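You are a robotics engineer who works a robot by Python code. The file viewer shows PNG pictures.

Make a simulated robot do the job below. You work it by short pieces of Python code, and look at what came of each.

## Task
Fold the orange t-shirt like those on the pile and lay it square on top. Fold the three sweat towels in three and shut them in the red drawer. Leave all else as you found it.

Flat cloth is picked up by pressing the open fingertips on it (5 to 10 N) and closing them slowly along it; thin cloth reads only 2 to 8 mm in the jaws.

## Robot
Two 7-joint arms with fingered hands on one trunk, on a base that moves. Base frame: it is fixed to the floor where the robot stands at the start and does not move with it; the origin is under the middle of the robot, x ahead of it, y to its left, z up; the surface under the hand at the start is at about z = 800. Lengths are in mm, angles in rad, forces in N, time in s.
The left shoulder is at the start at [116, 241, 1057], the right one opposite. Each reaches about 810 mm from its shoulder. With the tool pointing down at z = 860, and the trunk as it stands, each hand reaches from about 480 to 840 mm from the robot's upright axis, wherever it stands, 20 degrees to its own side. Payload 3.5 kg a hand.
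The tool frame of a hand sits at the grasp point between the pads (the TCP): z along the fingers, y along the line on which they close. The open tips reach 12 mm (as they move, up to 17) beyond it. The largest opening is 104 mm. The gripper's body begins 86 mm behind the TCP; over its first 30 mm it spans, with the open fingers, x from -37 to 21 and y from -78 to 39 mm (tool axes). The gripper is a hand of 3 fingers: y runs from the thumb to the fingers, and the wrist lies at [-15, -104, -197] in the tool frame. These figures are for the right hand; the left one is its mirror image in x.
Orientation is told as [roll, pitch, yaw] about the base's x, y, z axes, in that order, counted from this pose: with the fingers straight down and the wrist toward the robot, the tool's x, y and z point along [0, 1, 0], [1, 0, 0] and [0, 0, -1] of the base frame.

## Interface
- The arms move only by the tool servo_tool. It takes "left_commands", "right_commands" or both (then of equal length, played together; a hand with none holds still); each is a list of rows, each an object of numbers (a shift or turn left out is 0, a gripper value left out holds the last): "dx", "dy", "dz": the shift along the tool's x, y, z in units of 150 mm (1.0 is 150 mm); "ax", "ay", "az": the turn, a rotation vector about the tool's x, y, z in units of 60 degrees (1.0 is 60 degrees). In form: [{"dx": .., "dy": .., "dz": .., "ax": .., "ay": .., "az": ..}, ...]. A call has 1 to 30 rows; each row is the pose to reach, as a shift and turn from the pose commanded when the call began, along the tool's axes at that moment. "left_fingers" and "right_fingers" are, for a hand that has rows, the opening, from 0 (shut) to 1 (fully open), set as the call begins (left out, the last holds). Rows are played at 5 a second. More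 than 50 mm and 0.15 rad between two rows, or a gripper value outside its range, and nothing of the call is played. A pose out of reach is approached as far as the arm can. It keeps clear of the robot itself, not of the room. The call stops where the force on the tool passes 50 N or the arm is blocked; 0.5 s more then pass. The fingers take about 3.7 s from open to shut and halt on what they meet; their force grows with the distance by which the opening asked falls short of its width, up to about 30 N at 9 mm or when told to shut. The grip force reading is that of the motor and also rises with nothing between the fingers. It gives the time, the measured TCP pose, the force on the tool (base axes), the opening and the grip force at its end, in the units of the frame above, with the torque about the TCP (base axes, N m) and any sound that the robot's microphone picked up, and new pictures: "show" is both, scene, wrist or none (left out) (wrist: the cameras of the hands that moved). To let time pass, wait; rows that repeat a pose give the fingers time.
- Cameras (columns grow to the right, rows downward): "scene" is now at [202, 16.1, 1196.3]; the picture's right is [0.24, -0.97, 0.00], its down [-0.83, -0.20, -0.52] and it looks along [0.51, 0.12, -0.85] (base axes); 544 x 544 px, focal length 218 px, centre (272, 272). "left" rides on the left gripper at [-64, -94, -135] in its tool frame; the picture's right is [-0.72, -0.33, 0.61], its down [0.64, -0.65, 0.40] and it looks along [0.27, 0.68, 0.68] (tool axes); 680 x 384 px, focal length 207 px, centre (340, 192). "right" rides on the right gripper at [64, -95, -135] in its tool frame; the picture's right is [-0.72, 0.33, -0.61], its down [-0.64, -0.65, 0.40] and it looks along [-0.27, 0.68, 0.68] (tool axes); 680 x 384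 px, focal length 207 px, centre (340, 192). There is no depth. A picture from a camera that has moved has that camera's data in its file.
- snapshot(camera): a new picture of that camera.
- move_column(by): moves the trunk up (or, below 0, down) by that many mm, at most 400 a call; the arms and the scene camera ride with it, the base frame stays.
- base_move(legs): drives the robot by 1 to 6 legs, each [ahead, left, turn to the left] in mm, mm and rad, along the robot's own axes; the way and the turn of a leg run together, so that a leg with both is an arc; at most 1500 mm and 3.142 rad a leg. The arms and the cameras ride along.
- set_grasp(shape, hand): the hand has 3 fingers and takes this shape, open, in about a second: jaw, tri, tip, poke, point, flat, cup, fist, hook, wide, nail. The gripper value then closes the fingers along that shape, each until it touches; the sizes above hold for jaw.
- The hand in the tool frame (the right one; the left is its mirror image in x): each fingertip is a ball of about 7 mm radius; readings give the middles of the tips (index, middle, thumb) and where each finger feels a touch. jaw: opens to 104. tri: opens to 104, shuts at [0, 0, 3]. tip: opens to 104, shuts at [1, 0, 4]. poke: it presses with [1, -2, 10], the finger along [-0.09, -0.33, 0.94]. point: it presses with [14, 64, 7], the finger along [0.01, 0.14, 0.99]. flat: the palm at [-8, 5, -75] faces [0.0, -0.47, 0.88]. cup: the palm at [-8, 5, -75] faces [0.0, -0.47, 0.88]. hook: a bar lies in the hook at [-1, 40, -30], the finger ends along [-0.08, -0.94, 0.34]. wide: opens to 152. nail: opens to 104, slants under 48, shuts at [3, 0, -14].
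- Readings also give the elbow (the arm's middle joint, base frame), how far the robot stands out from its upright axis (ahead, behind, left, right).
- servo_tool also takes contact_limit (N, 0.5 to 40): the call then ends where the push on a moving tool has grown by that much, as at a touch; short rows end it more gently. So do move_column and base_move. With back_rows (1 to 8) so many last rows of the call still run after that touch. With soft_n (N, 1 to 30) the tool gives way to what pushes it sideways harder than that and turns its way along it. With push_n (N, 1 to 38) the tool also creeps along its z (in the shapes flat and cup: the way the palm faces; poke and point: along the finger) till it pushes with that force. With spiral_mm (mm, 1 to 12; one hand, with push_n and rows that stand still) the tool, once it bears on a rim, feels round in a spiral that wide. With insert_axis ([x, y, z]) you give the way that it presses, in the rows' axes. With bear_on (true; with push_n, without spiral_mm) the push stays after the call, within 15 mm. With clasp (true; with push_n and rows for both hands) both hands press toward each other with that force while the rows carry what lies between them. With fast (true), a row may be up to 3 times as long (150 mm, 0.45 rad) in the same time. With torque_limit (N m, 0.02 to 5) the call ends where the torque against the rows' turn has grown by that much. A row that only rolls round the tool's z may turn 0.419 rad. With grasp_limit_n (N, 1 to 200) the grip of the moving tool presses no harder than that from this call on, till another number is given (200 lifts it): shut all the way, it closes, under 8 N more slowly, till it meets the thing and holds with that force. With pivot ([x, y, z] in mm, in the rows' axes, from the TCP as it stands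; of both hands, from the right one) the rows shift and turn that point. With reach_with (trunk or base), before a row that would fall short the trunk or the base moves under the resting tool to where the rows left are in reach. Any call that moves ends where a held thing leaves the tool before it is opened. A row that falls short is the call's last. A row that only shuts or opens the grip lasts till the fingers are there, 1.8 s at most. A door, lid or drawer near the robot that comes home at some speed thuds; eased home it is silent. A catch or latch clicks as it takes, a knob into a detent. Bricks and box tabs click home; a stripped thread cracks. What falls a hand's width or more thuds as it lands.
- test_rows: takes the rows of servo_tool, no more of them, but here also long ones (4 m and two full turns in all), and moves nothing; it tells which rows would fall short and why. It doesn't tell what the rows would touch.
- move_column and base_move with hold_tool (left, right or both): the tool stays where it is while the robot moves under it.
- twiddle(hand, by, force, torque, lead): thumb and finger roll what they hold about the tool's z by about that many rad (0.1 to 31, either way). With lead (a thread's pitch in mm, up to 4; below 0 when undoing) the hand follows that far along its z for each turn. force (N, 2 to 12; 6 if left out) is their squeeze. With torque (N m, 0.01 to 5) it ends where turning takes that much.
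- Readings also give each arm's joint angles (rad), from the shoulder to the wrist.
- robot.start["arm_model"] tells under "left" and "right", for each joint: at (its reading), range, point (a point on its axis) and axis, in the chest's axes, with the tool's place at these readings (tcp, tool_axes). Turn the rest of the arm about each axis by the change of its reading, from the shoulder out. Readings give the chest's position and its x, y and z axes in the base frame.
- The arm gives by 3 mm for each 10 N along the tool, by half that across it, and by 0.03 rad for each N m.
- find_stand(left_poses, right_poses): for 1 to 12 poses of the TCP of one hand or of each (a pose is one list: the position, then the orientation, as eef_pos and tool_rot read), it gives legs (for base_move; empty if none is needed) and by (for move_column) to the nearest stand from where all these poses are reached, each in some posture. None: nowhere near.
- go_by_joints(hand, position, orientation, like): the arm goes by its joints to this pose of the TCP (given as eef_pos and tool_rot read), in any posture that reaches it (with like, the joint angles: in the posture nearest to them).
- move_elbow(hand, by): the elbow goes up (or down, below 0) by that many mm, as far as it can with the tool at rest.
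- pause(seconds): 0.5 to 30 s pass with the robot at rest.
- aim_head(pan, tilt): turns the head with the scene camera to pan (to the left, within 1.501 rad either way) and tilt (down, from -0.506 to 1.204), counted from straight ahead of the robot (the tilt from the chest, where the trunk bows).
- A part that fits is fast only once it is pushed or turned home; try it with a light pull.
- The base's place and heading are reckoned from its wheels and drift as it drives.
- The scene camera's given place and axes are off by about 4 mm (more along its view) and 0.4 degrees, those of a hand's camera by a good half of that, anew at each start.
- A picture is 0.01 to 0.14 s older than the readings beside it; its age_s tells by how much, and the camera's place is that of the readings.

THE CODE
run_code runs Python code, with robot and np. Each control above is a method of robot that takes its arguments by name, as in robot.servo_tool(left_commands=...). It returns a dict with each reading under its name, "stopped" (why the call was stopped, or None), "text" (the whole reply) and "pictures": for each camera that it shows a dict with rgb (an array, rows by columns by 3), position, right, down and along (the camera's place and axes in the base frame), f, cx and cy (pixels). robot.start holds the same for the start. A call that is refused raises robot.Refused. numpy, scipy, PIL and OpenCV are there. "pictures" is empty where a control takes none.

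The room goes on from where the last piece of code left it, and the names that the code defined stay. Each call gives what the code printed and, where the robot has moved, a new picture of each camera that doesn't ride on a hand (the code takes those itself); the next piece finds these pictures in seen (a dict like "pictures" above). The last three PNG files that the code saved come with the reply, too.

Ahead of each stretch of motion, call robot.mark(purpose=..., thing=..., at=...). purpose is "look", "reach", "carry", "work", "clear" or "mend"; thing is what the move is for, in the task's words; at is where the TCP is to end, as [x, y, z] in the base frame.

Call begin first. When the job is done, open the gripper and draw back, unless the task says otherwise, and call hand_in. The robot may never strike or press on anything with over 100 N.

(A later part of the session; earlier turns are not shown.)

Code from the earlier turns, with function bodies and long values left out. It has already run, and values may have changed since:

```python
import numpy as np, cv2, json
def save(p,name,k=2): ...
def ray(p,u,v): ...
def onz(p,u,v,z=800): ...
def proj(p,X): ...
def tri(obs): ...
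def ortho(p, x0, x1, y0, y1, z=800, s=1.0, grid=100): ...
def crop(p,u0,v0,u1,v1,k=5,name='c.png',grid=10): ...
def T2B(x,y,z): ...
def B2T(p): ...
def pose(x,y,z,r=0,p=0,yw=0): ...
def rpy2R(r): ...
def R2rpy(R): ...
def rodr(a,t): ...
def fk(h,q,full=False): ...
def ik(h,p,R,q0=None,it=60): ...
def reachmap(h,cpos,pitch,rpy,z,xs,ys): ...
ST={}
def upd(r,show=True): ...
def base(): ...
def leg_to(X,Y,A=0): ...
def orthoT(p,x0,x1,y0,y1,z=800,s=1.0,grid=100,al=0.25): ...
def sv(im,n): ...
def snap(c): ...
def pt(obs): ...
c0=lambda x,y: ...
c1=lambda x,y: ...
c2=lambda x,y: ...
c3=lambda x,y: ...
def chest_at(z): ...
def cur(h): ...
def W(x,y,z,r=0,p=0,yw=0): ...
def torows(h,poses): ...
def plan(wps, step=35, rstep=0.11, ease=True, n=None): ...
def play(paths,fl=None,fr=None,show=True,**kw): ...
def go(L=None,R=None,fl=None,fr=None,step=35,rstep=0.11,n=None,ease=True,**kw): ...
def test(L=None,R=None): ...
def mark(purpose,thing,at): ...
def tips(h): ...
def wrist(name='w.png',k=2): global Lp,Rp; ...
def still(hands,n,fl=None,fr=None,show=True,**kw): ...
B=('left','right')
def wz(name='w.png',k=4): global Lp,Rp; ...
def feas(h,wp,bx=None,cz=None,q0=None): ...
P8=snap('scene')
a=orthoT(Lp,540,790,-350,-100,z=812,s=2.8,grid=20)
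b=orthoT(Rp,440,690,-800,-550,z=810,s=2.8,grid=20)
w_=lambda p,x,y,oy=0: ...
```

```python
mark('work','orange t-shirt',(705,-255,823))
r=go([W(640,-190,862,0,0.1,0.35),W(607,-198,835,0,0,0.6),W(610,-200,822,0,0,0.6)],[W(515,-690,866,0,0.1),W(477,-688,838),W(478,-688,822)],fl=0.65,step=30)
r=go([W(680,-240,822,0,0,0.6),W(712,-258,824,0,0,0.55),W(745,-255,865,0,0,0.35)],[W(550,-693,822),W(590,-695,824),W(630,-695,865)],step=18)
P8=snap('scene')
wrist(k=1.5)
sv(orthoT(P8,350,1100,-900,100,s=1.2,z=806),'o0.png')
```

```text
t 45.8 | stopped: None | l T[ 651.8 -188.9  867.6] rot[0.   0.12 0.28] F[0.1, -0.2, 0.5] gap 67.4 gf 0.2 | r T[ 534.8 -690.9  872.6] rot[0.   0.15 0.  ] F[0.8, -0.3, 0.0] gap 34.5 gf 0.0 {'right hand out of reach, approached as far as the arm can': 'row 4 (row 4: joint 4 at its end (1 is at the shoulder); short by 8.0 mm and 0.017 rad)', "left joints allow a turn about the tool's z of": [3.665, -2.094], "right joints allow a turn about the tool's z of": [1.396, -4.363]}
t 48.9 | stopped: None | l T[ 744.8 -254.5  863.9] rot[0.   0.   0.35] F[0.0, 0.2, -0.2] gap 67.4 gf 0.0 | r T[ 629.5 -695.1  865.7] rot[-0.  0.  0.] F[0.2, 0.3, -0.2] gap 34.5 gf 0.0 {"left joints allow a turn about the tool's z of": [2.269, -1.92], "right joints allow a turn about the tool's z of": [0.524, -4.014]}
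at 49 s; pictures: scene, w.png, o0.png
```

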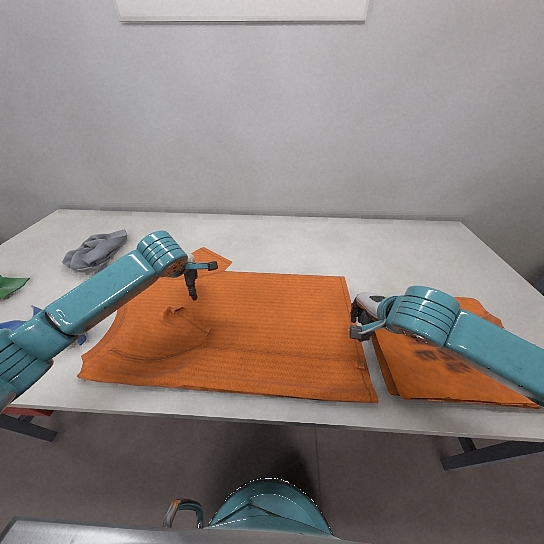

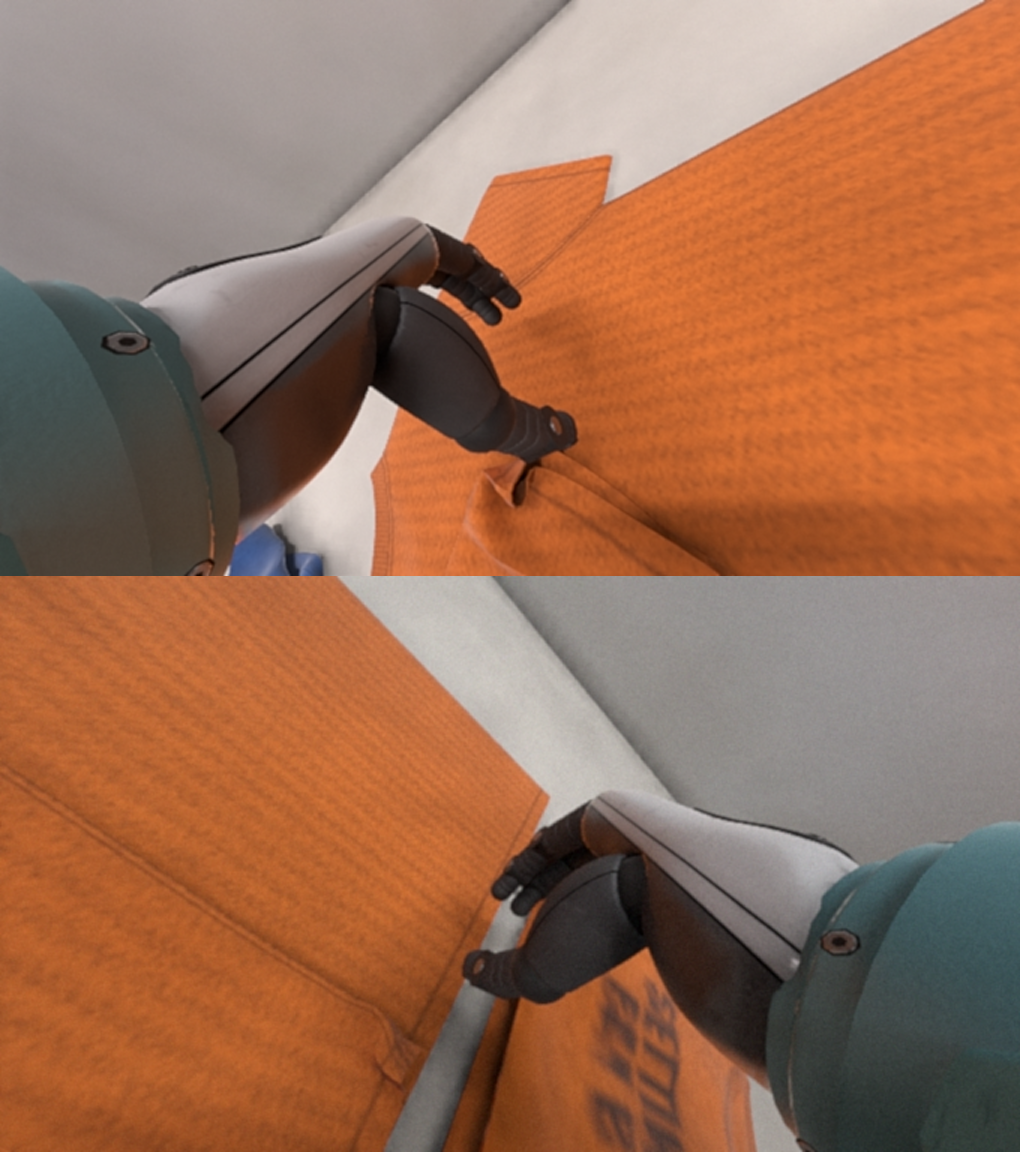

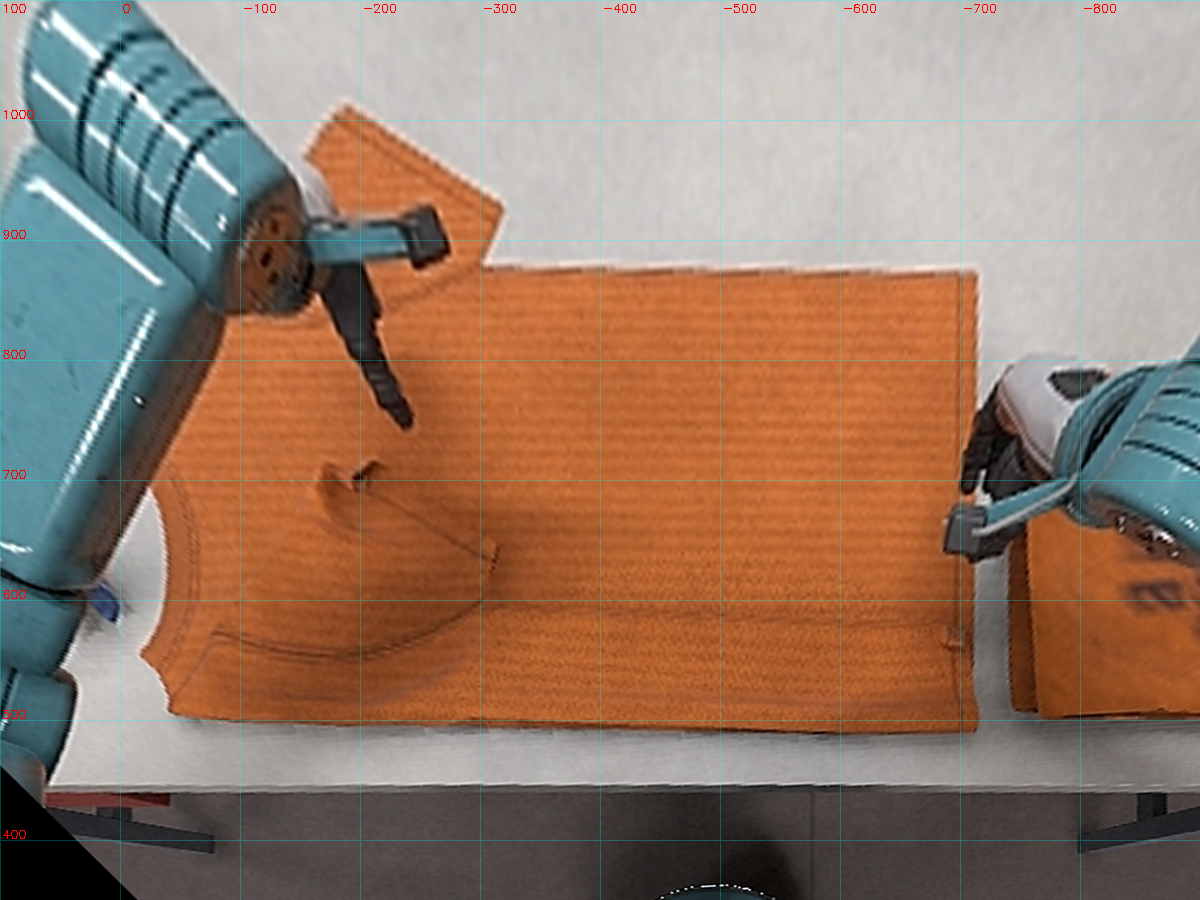

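```python
class Halt(Exception): pass
def play(paths,fl=None,fr=None,show=True,**kw):
    N=len(next(iter(paths.values())));k=int(np.ceil(N/30));sz=int(np.ceil(N/k))
    for i in range(0,N,sz):
        a={h+'_commands':torows(h,p[i:i+sz]) for h,p in paths.items()}
        if fl is not None and 'left' in paths:a['left_fingers']=fl
        if fr is not None and 'right' in paths:a['right_fingers']=fr
        r=robot.servo_tool(**a,**kw)
        bad=r['stopped'] or any('out of reach' in k_ for k_ in r)
        upd(r,show and (i+sz>=N or bool(bad)))
        if bad and not kw.get('contact_limit'): raise Halt(str(r['stopped']))
        if bad: break
    return r
def upd(r,show=True):
    ST.update({k:v for k,v in r.items() if k not in('pictures','text')})
    if show:
        o=['t %.1f'%r['time_s']]+(['STOPPED: %s'%r['stopped']] if r['stopped'] else [])
        for h in('left','right'):
            o.append('%s %s %s F%s gap %.1f gf %.0f'%(h[0],B2T(r[h+'_eef_pos']).round(1),R2rpy(cur(h)[1]).round(2),r[h+'_ft_force'],r[h+'_finger_gap'],r[h+'_finger_force']))
        known=set(robot.start.keys())
        ex={k:v for k,v in r.items() if k not in known and 'allow a turn' not in k and 'mean force' not in k}
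        print(' | '.join(o),ex if ex else '')
    return r
np.set_printoptions(suppress=True,linewidth=200)
Lf=[W(978,-194,845),W(978,-194,812),W(930,-194,895,0,-0.1),W(850,-194,965,0,-0.2),W(764,-194,988,0,-0.3),W(680,-194,966,0,-0.3),W(610,-194,905,0,-0.3),W(577,-194,836,0,-0.3),W(530,-194,828,0,0)]
Rf=[W(842,-697,845),W(842,-697,812),W(810,-697,845,0,-0.1),W(785,-697,862,0,-0.2),W(755,-697,868,0,-0.3),W(728,-697,862,0,-0.3),W(707,-697,847,0,-0.3),W(695,-697,829,0,-0.3),W(640,-697,822)]
for b,cz in [((245,-600),1113),((255,-620),1163),((265,-620),1163),((260,-650),1133)]:
    print(b,cz);print(' ',feas('left',Lf,b,cz));print(' ',feas('right',Rf,b,cz))
```

```text
(245, -600) 1113
  ok(0.69) ok(0.62) ok(1.28) ok(1.78) ok(2.17) ok(2.43) NO(22) NO(13) NO(22)
  ok(1.72) ok(1.69) ok(1.94) ok(2.11) ok(2.27) ok(2.35) ok(2.40) ok(2.40) ok(2.46)
(255, -620) 1163
  NO(3) NO(14) ok(1.15) ok(1.71) ok(2.11) ok(2.35) ok(2.45) ok(2.37) ok(2.43)
  ok(1.61) ok(1.55) ok(1.82) ok(1.99) ok(2.14) ok(2.22) ok(2.25) ok(2.24) ok(2.32)
(265, -620) 1163
  ok(0.49) ok(0.20) ok(1.22) ok(1.75) ok(2.14) ok(2.38) ok(2.47) ok(2.38) ok(2.44)
  ok(1.65) ok(1.60) ok(1.86) ok(2.03) ok(2.17) ok(2.25) ok(2.28) ok(2.27) ok(2.34)
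(260, -650) 1133
  ok(0.45) ok(0.20) ok(1.18) ok(1.70) ok(2.08) ok(2.31) ok(2.42) ok(2.36) ok(2.40)
  ok(1.65) ok(1.61) ok(1.86) ok(2.03) ok(2.17) ok(2.25) ok(2.28) ok(2.28) ok(2.34)
at 49 s; pictures: none, as the robot has not moved
```

```python
print(feas('left',Lf,(262,-630),1143))
mark('reach','orange t-shirt',(978,-194,812))
r=upd(robot.base_move(legs=[leg_to(262,-630,0)]));print(base())
r=upd(robot.move_column(by=-20))
test([W(978,-194,850),W(978,-194,812)]+Lf[2:],[W(842,-697,850)]+Rf[1:])
```

```text
ok(0.56) ok(0.40) ok(1.23) ok(1.75) ok(2.13) ok(2.37) ok(2.47) ok(2.40) ok(2.45)
t 50.2 | l [ 849.1 -388.2  863.1] [0.01 0.01 0.35] F[0.2, -0.4, 0.1] gap 67.4 gf 0 | r [ 733.6 -828.   864.6] [-0.  0. -0.] F[0.6, 0.1, 0.0] gap 34.5 gf 0 
[ 267.24715528 -633.57943306   -0.00091378]
t 51.2 | l [ 847.8 -386.   843.8] [0.   0.01 0.35] F[0.2, -0.1, -0.2] gap 67.4 gf 0 | r [ 732.9 -825.7  848.4] [-0. -0. -0.] F[0.0, 0.8, 5.7] gap 34.5 gf 0 {'right_touch': [[9.8, 25.2, 11.9], [-6.5, 22.7, 12.4], [4.0, -27.9, 11.4]]}
every row is in reach
left fingertips at the last pose, as now bent (base frame): [[440.0, -416.0, 825.0], [447.0, -400.0, 825.0], [367.0, -377.0, 826.0]]
right fingertips at the last pose, as now bent (base frame): [[324.0, -902.0, 815.0], [317.0, -918.0, 815.0], [277.0, -888.0, 817.0]]
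at 51 s; pictures: scene
```

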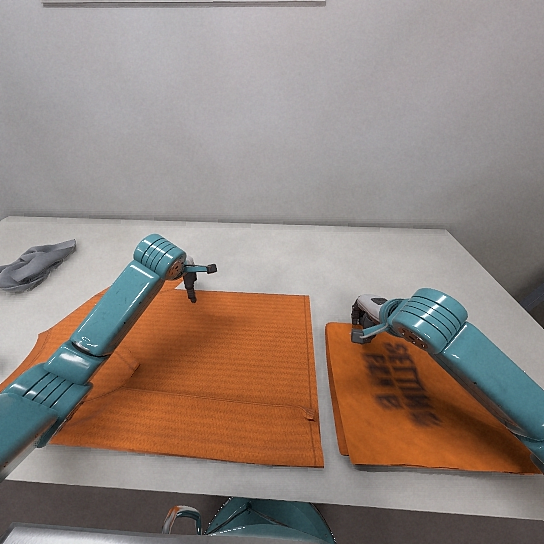

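```python
r=go([W(852,-380,862,0,0,0.33),W(915,-285,880,0,0,0.15),W(972,-196,848)],[W(733,-826,868),W(790,-755,882),W(838,-697,848)],fl=0.27,fr=0.27,step=32)
wrist(k=1.5)
a=orthoT(Lp,850,1100,-320,-70,z=803,s=2.5,grid=20);b=orthoT(Rp,700,950,-820,-570,z=803,s=2.5,grid=20)
sv(np.hstack([a,b]),'o0.png');print(tips('left').round(1),tips('right').round(1))
P9=snap('scene');sv(orthoT(P9,400,1100,-1150,50,s=1.1,z=805),'o1.png')
```

```text
t 52.3 | STOPPED: stopped in row 3 (right hand): the held thing left the tool; the commanded pose is now the measured one | l [ 861.2 -367.3  868.5] [0.  0.  0.3] F[0.0, -0.3, 0.4] gap 30.4 gf 5 | r [ 737.6 -820.9  870.5] [-0.01  0.   -0.  ] F[0.1, 0.3, -0.1] gap 26.0 gf 0 {'stopped in row 3 (right hand)': 'the held thing left the tool; the commanded pose is now the measured one'}
Traceback (most recent call last):
  File "code25", line 2, in <module>
    r=go([W(852,-380,862,0,0,0.33),W(915,-285,880,0,0,0.15),W(972,-196,848)],[W(733,-826,868),W(790,-755,882),W(838,-697,848)],fl=0.27,fr=0.27,step=32)
  File "code11", line 47, in go
    return play(plan(w,step,rstep,ease,n),fl,fr,**kw)
  File "code23", line 12, in play
    if bad and not kw.get('contact_limit'): raise Halt(str(r['stopped']))
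                                            ^^^^^^^^^^^^^^^^^^^^^^^^^^^^^
Halt: stopped in row 3 (right hand): the held thing left the tool; the commanded pose is now the measured one
at 52 s; pictures: scene
```

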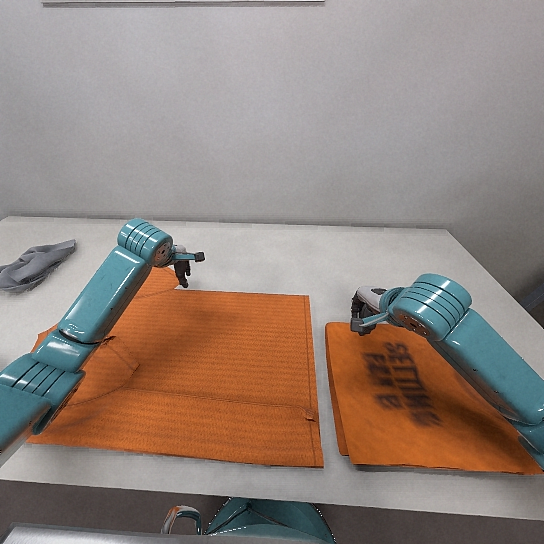

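```python
r=go([W(915,-285,880,0,0,0.15),W(972,-196,848)],[W(790,-755,882),W(838,-697,848)],fl=0.27,fr=0.27,step=32)
wrist(k=1.5)
a=orthoT(Lp,850,1100,-320,-70,z=803,s=2.5,grid=20);b=orthoT(Rp,700,950,-820,-570,z=803,s=2.5,grid=20)
sv(np.hstack([a,b]),'o0.png');print(tips('left').round(1),tips('right').round(1))
P9=snap('scene');sv(orthoT(P9,400,1100,-1150,50,s=1.1,z=805),'o1.png')
```

```text
t 54.6 | l [ 971.7 -195.6  848.5] [0. 0. 0.] F[-0.1, -0.5, 0.3] gap 28.1 gf 0 | r [ 838.1 -696.8  848.1] [ 0.  0. -0.] F[-0.1, 0.3, 0.0] gap 28.1 gf 0 
[[ 993.2 -202.1  844.5]
 [ 992.3 -184.6  844.7]
 [ 949.8 -195.3  845.5]] [[ 859.  -690.8  844.4]
 [ 858.9 -706.5  843.2]
 [ 816.3 -695.6  844.8]]
at 55 s; pictures: scene, w.png, o0.png, o1.png
```

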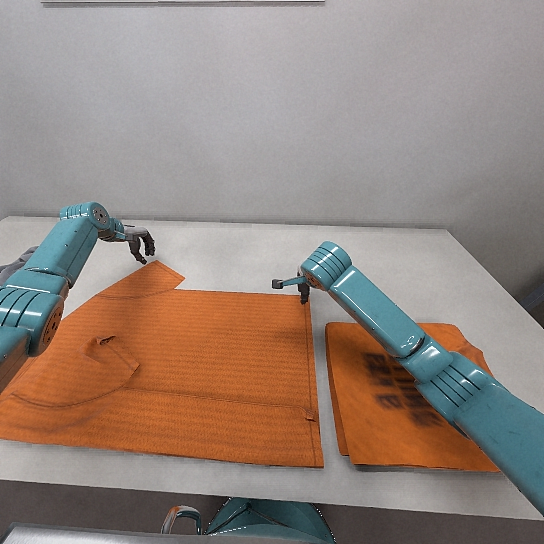

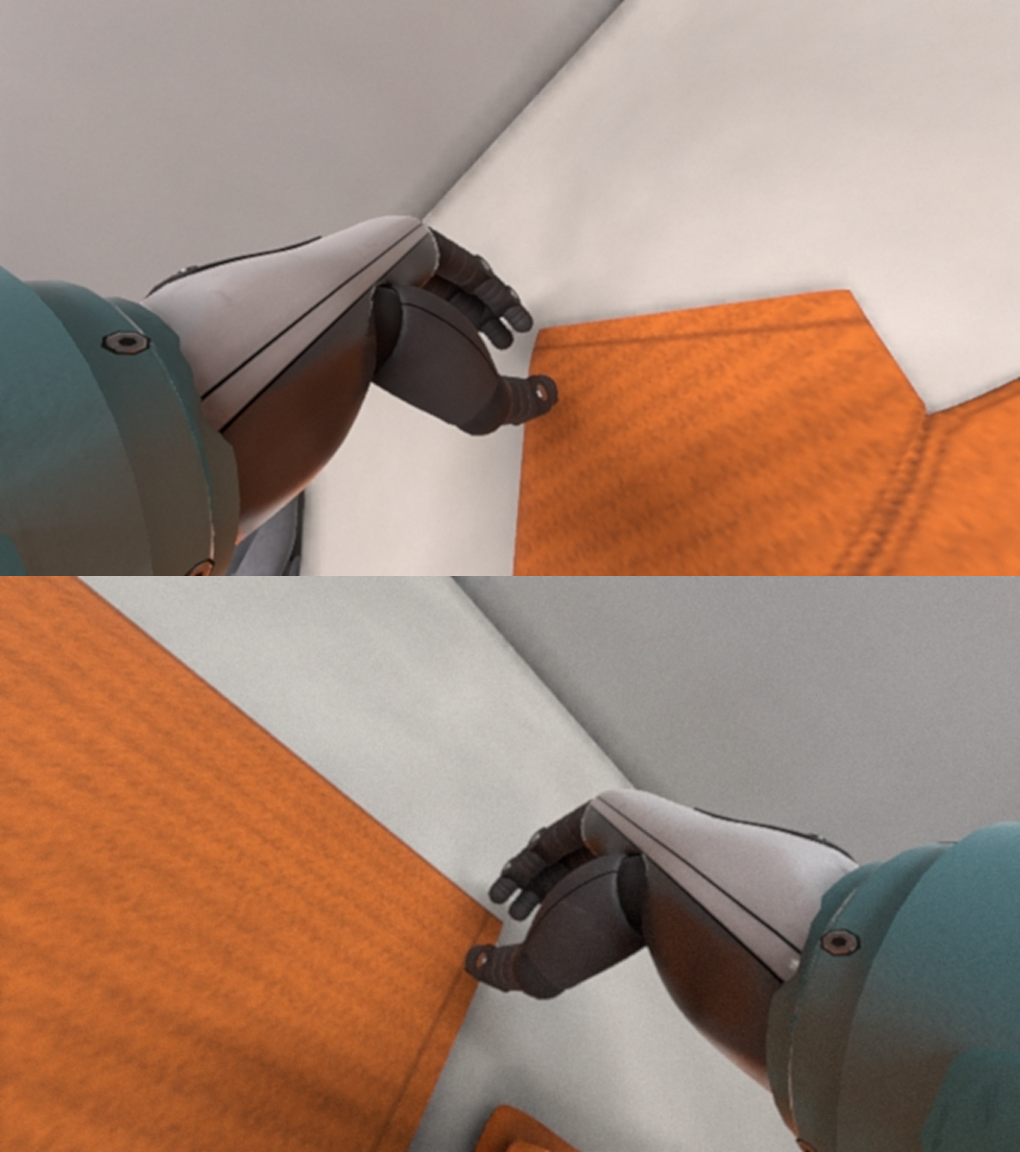

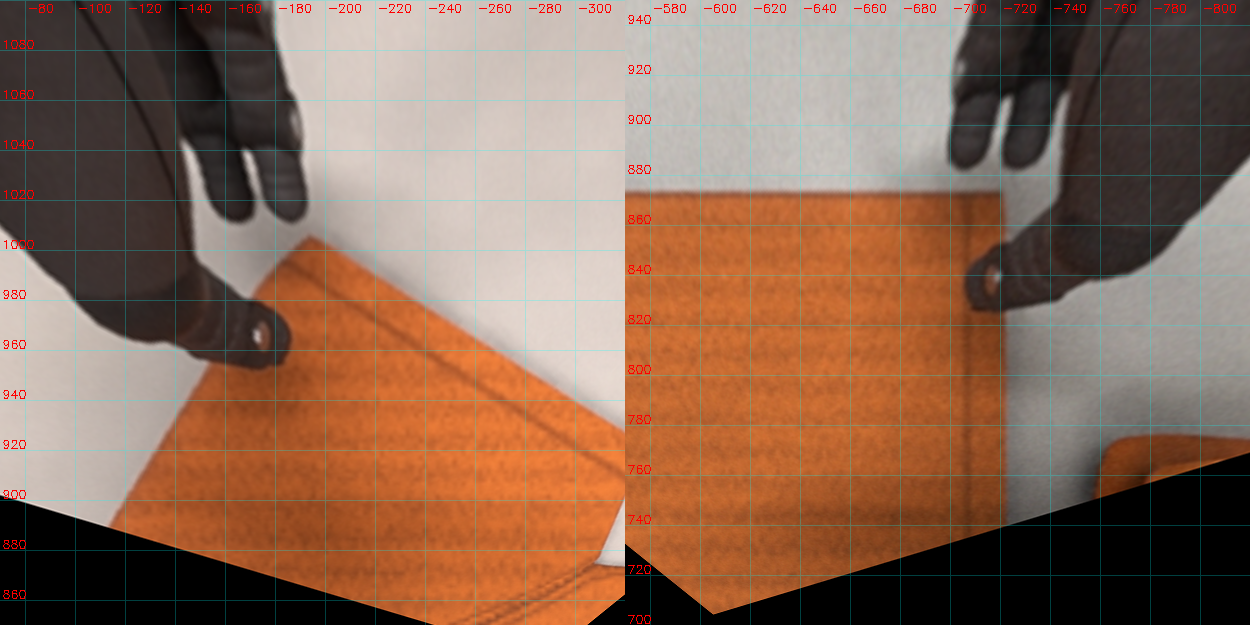

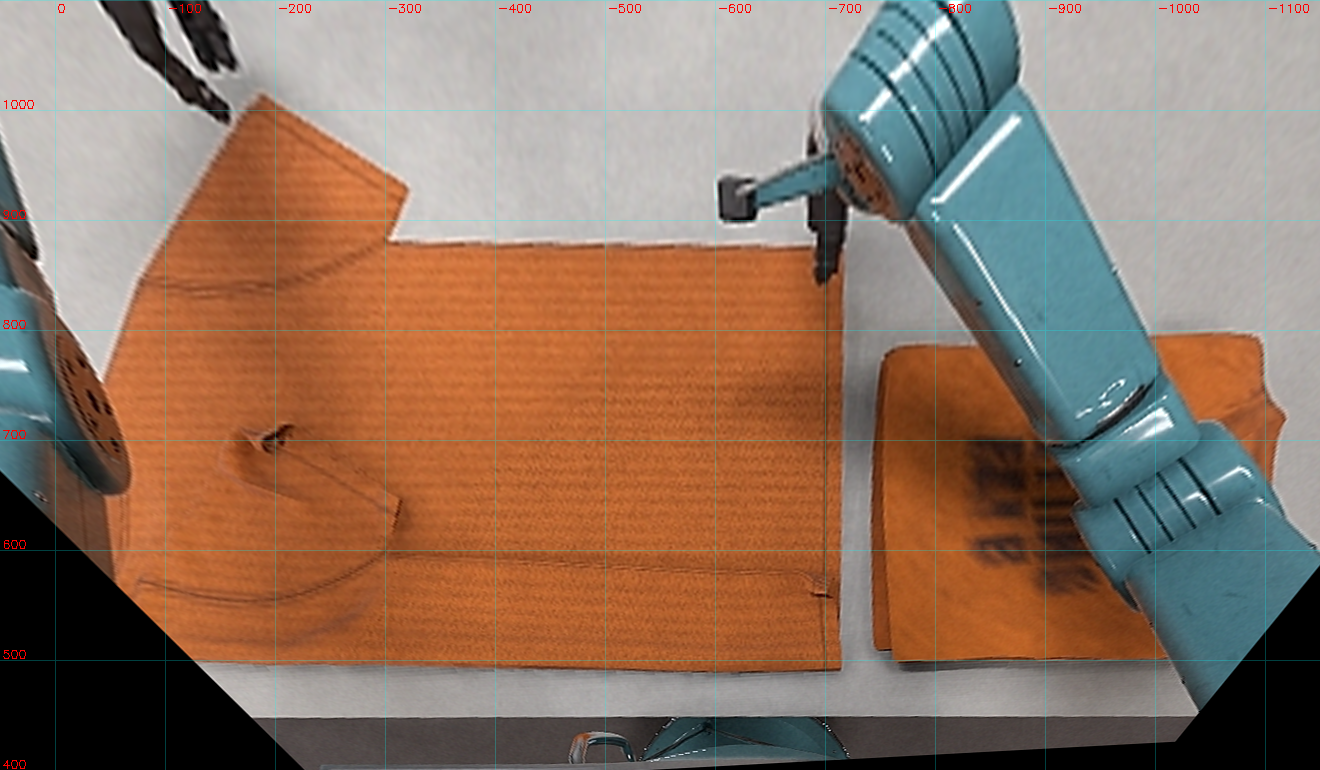

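```python
def pinch(hands,shift={},n=5,push=7,hold=2):
    # shift: table-frame xy shift of each TCP while the fingers close
    paths={}
    for h in hands:
        p,R=cur(h);d=np.r_[shift.get(h,(0,0)),0]
        paths[h]=[(p+d*min(1,(i+1)/n),R) for i in range(n+hold)]
    return play(paths,fl=0,fr=0,push_n=push)
r=go([W(978,-197,818)],[W(850,-703,818)],step=12)
r=still(B,4,push_n=7)
mark('work','orange t-shirt',(964,-197,813))
r=pinch(B,{'left':(-14,0),'right':(-14,0)})
r=go([W(958,-197,826),W(945,-197,848,0,-0.04)],[W(832,-703,824),W(822,-703,836,0,-0.04)],step=12)
wz()
P9=snap('scene');sv(orthoT(P9,400,1100,-1150,50,s=1.1,z=805),'o1.png')
```

```text
t 56.1 | l [ 978.  -197.   817.8] [ 0. -0. -0.] F[-0.1, -0.2, 1.0] gap 28.1 gf 0 | r [ 850.  -703.4  817.4] [-0.    0.    0.01] F[0.4, 0.4, 0.6] gap 28.1 gf 0 
t 57.5 | l [ 979.1 -197.7  813.2] [ 0.   -0.01 -0.  ] F[-0.7, 0.4, 6.1] gap 29.0 gf 0 | r [ 850.  -702.9  813.1] [ 0.   -0.    0.01] F[-0.6, -0.3, 7.7] gap 28.3 gf 0 
t 59.4 | l [ 965.2 -197.4  811.8] [ 0.   -0.01 -0.  ] F[0.8, 0.5, 6.0] gap 0.0 gf 30 | r [ 836.5 -702.1  813.7] [ 0.   -0.    0.01] F[0.6, -1.1, 9.0] gap 0.0 gf 30 
t 61.2 | l [ 944.7 -196.5  844. ] [ 0.   -0.03 -0.  ] F[0.3, -0.1, -0.2] gap 0.0 gf 9 | r [ 821.4 -704.   831.4] [-0.   -0.03 -0.  ] F[0.8, 0.0, -0.2] gap 0.0 gf 30
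at 62 s; pictures: scene, w.png, o1.png
```

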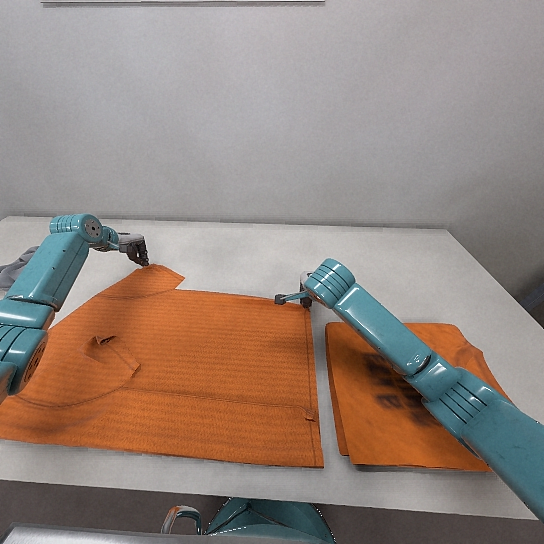

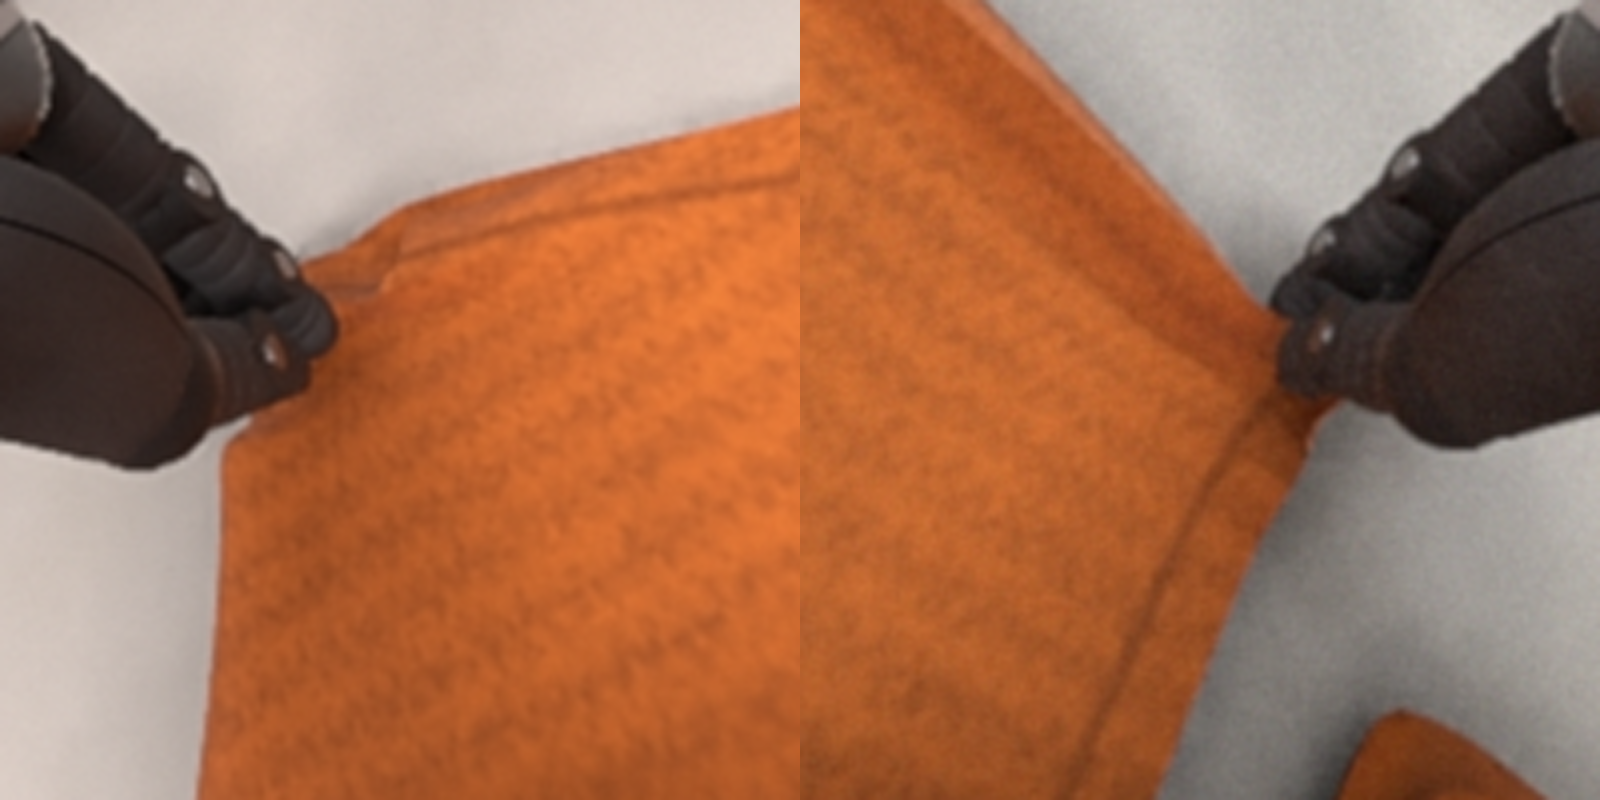

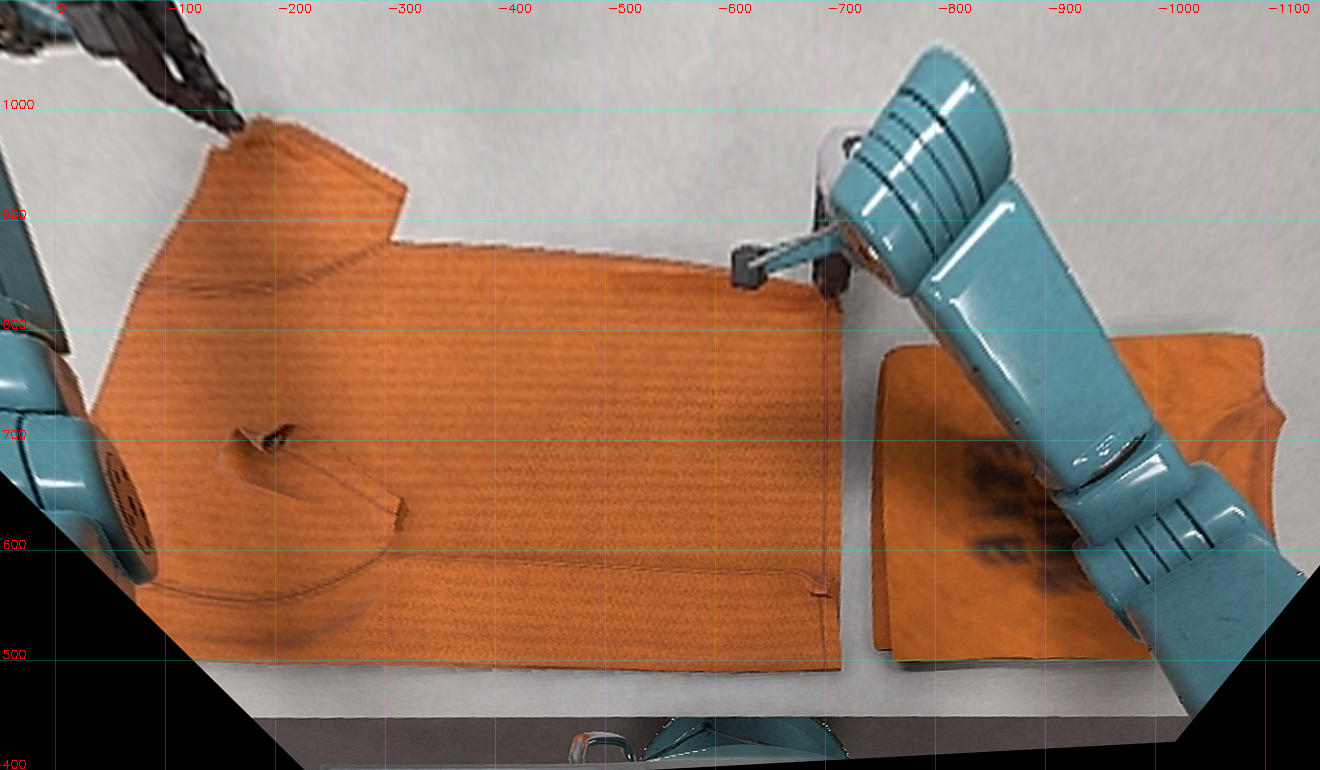

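```python
mark('mend','orange t-shirt',(955,-200,813))
r=go([W(956,-200,838)],None,fl=0.38,n=6,ease=False)
wz()
a=orthoT(Lp,850,1100,-320,-70,z=804,s=3.5,grid=20);sv(a,'o0.png');print(tips('left').round(1))
```

```text
t 63.2 | l [ 955.6 -200.5  838.8] [-0.  0.  0.] F[-0.4, 0.4, 0.7] gap 37.7 gf 0 | r [ 821.4 -703.9  831.3] [-0.   -0.03 -0.  ] F[0.3, 0.2, -0.1] gap 0.0 gf 30 
[[ 982.6 -206.8  834.2]
 [ 982.3 -190.1  835. ]
 [ 927.7 -199.5  836.2]]
at 63 s; pictures: scene, w.png, o0.png
```

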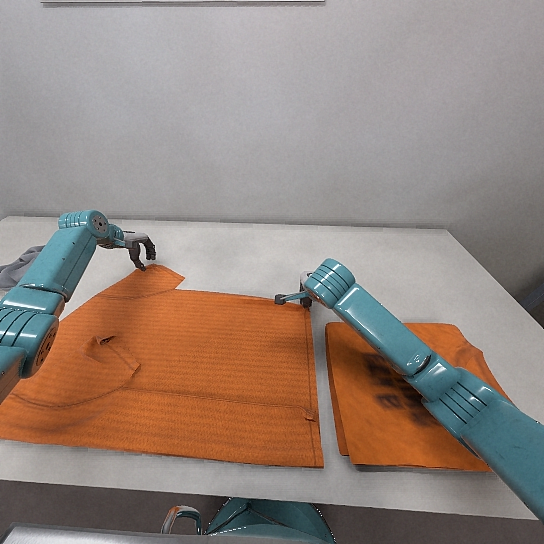

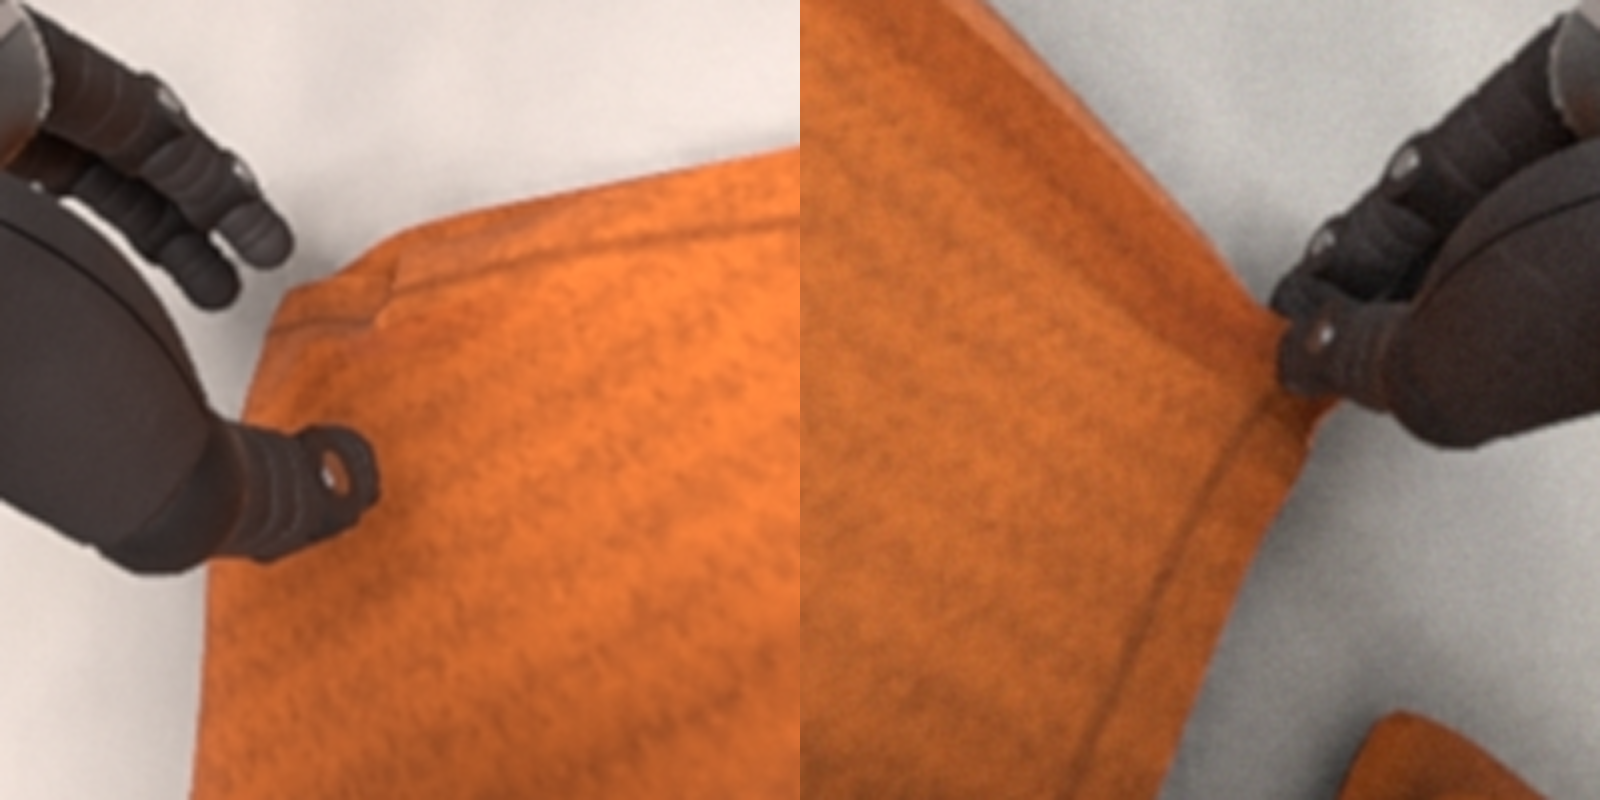

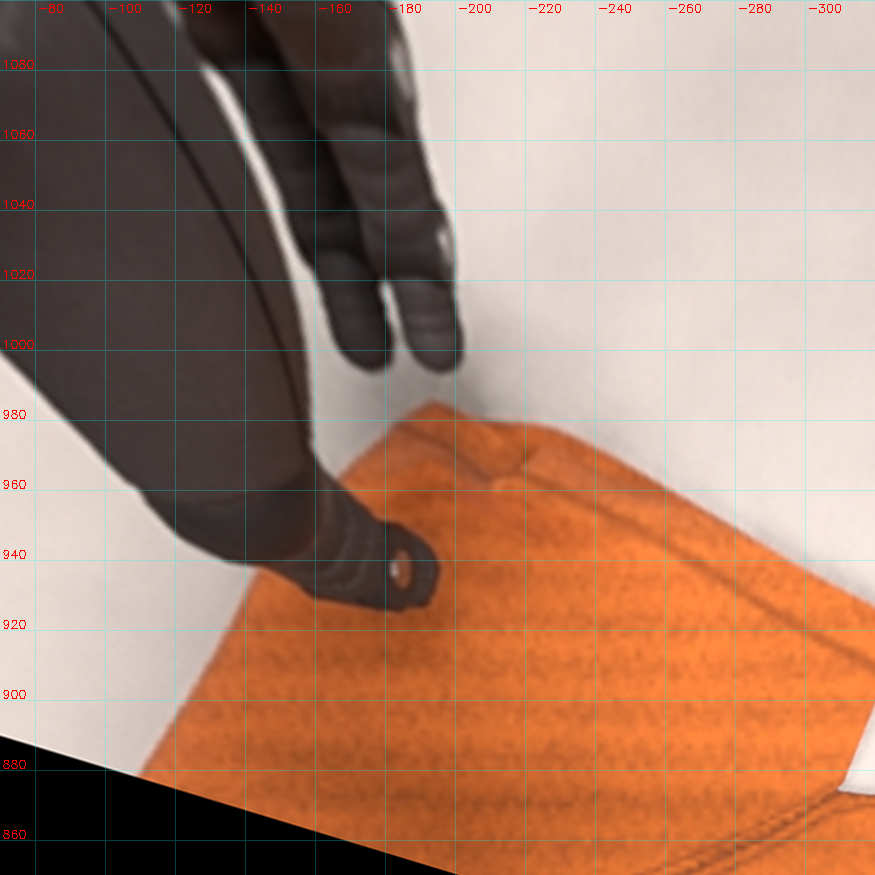

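```python
r=go([W(951,-200,818)],None,step=12)
r=still(['left'],4,push_n=8)
r=pinch(['left'],{'left':(-8,0)},n=6,push=8,hold=2)
print(r['left_fingertips'])
r=go([W(939,-200,828),W(925,-200,856,0,-0.04)],None,step=12)
print(r['left_fingertips'])
wz()
```

```text
t 64.8 | l [ 951.5 -199.9  817.2] [-0.  0.  0.] F[0.1, 0.1, 0.4] gap 37.5 gf 0 | r [ 821.4 -703.9  831.3] [-0.   -0.03 -0.  ] F[0.7, 0.3, -0.1] gap 0.0 gf 30 
t 66.2 | l [ 951.7 -199.8  812.9] [-0. -0.  0.] F[0.3, 0.5, 7.0] gap 40.0 gf 0 | r [ 821.  -704.2  831.3] [-0.   -0.03 -0.  ] F[0.6, 0.2, 0.1] gap 0.0 gf 30 
t 68.4 | l [ 944.3 -200.5  813.6] [-0. -0.  0.] F[0.8, -0.2, 8.3] gap 0.0 gf 30 | r [ 821.  -704.2  831.5] [-0.   -0.03 -0.  ] F[0.7, 0.3, 0.1] gap 0.0 gf 30 
[[-7.4, 4.3, 4.8], [10.4, 4.3, 5.5], [-0.5, -10.4, 4.6]]
t 70.2 | l [ 924.2 -199.3  851.1] [ 0.01 -0.04  0.  ] F[0.2, -0.4, -0.4] gap 0.0 gf 30 | r [ 821.3 -703.9  831.4] [-0.   -0.03 -0.  ] F[0.5, 0.2, -0.1] gap 0.0 gf 30 
[[-7.3, 2.6, 3.7], [9.8, 4.3, 3.7], [0.0, -9.1, 4.2]]
at 70 s; pictures: scene, w.png
```

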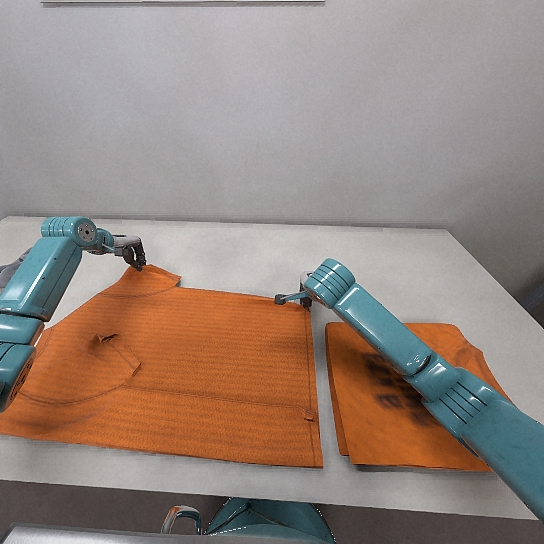

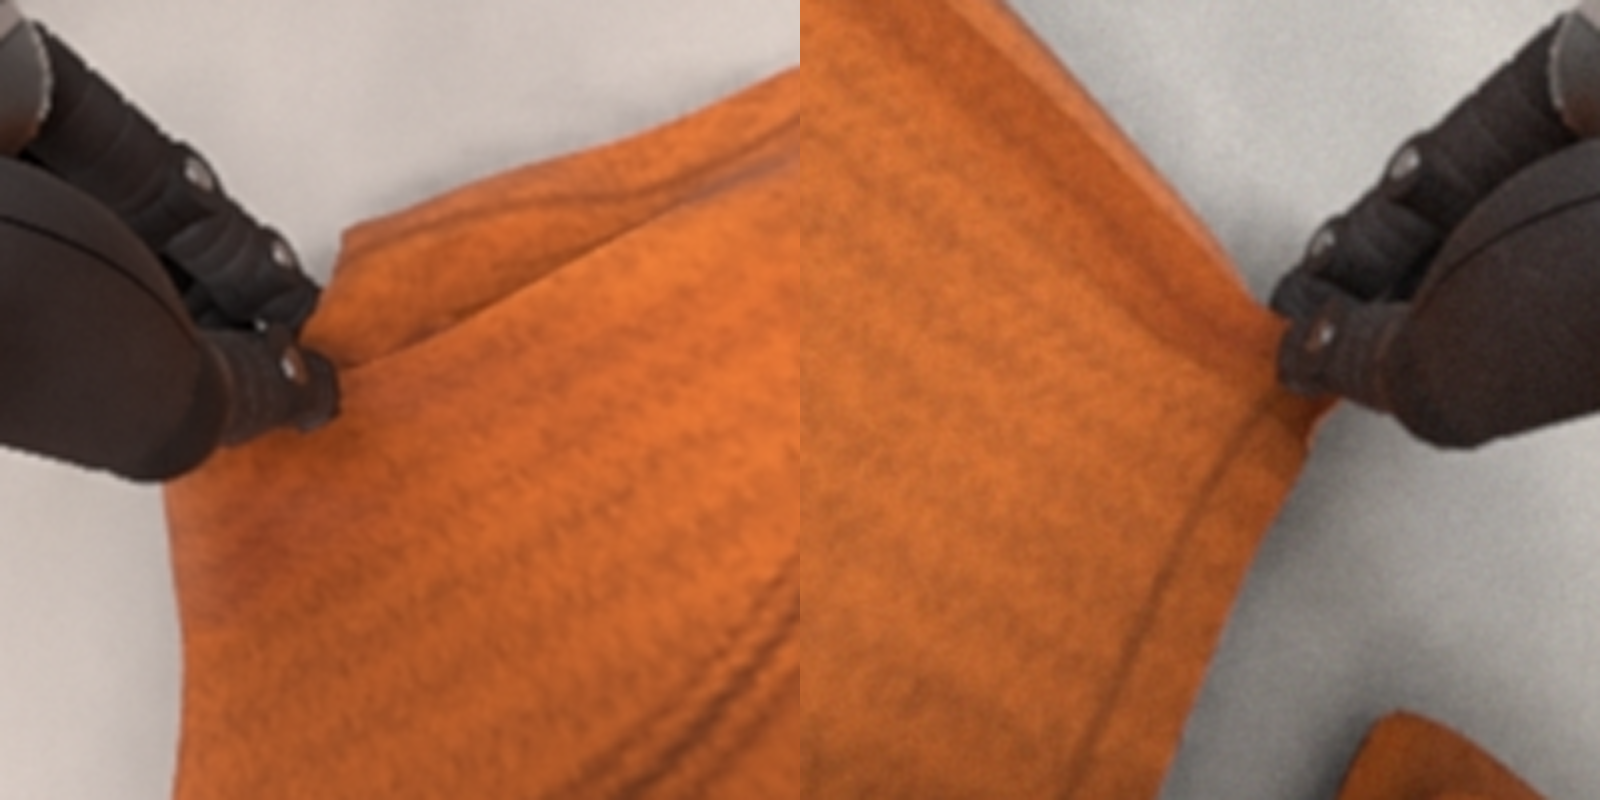

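```python
mark('work','orange t-shirt',(625,-198,836))
Lw=[W(880,-199,915,0,-0.12),W(825,-198,952,0,-0.2),W(772,-198,962,0,-0.25),W(705,-198,945,0,-0.3),W(650,-198,895,0,-0.3),W(625,-198,840,0,-0.3)]
Rw=[W(805,-704,852,0,-0.12),W(783,-704,866,0,-0.2),W(758,-704,872,0,-0.25),W(730,-704,866,0,-0.3),W(706,-704,850,0,-0.3),W(693,-704,830,0,-0.3)]
print(feas('left',Lw),feas('right',Rw))
r=go(Lw,Rw,step=28)
wrist(k=1.5)
P9=snap('scene');sv(orthoT(P9,400,1100,-1150,50,s=1.1,z=808),'o1.png')
```

```text
ok(1.57) ok(1.87) ok(2.09) ok(2.31) ok(2.40) ok(2.35) ok(1.95) ok(2.09) ok(2.20) ok(2.29) ok(2.33) ok(2.33)
t 73.0 | STOPPED: stopped in row 12 (right hand): the arm was blocked (forearm on something outside); the commanded pose is now the measured one | l [ 728.7 -197.8  954.1] [-0.   -0.28  0.  ] F[0.1, -0.1, -0.8] gap 0.0 gf 30 | r [ 740.1 -703.4  869.5] [ 0.   -0.28  0.  ] F[-0.6, 1.1, 0.9] gap 0.0 gf 30 {'the right forearm leant on something, up to 26 N': '', 'stops so far': 1, 'stopped in row 12 (right hand)': 'the arm was blocked (forearm on something outside); the commanded pose is now the measured one'}
Traceback (most recent call last):
  File "code30", line 6, in <module>
    r=go(Lw,Rw,step=28)
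  File "code11", line 47, in go
    return play(plan(w,step,rstep,ease,n),fl,fr,**kw)
  File "code23", line 12, in play
    if bad and not kw.get('contact_limit'): raise Halt(str(r['stopped']))
                                            ^^^^^^^^^^^^^^^^^^^^^^^^^^^^^
Halt: stopped in row 12 (right hand): the arm was blocked (forearm on something outside); the commanded pose is now the measured one
at 73 s; pictures: scene
```

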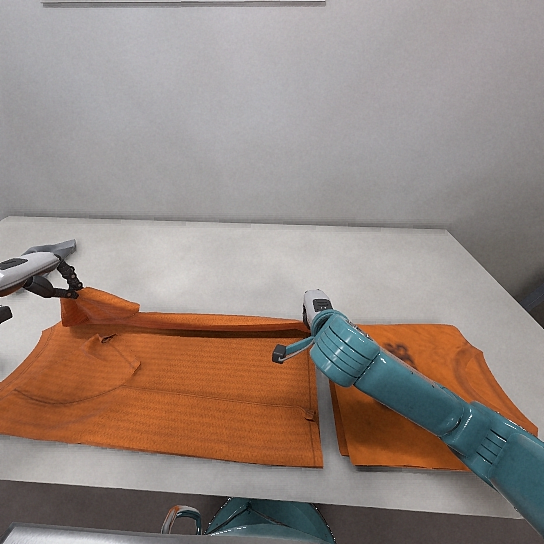

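```python
def elb():
    for h in B: print(h,'elbow',B2T(ST[h+'_elbow']).round(),ST[h+'_joint angles'])
elb();print(base(),ST['chest position'])
def armpts(h):
    p,R,pts,ax=fk(h,ST[h+'_joint angles'],True)
    C=np.array(ST['chest axes']).T
    return np.array([B2T(C@q+ST['chest position']) for q in list(pts)+[p]])
print(armpts('right').round());print(armpts('left').round())
wrist(k=1.5)
P9=snap('scene');sv(orthoT(P9,400,1100,-1150,50,s=1.1,z=808),'o1.png')
```

```text
left elbow [ 349. -157.  950.] [0.056, 0.848, 0.559, 2.227, 0.923, -1.337, 0.187]
right elbow [ 513. -956.  899.] [0.726, 0.356, -0.986, 2.253, -0.136, -1.747, 1.0]
[ 267.1657701  -633.39674083   -0.00091378] [43.6, -712.4, 1143.7]
[[ 350. -806. 1140.]
 [ 350. -873. 1140.]
 [ 394. -905. 1067.]
 [ 514. -956.  899.]
 [ 552. -876.  929.]
 [ 585. -719. 1030.]
 [ 629. -719.  997.]
 [ 740. -703.  870.]]
[[ 349. -459. 1140.]
 [ 349. -392. 1140.]
 [ 341. -325. 1081.]
 [ 349. -156.  950.]
 [ 430. -149.  996.]
 [ 573. -183. 1115.]
 [ 617. -183. 1082.]
 [ 729. -198.  955.]]
at 74 s; pictures: w.png, o1.png
```

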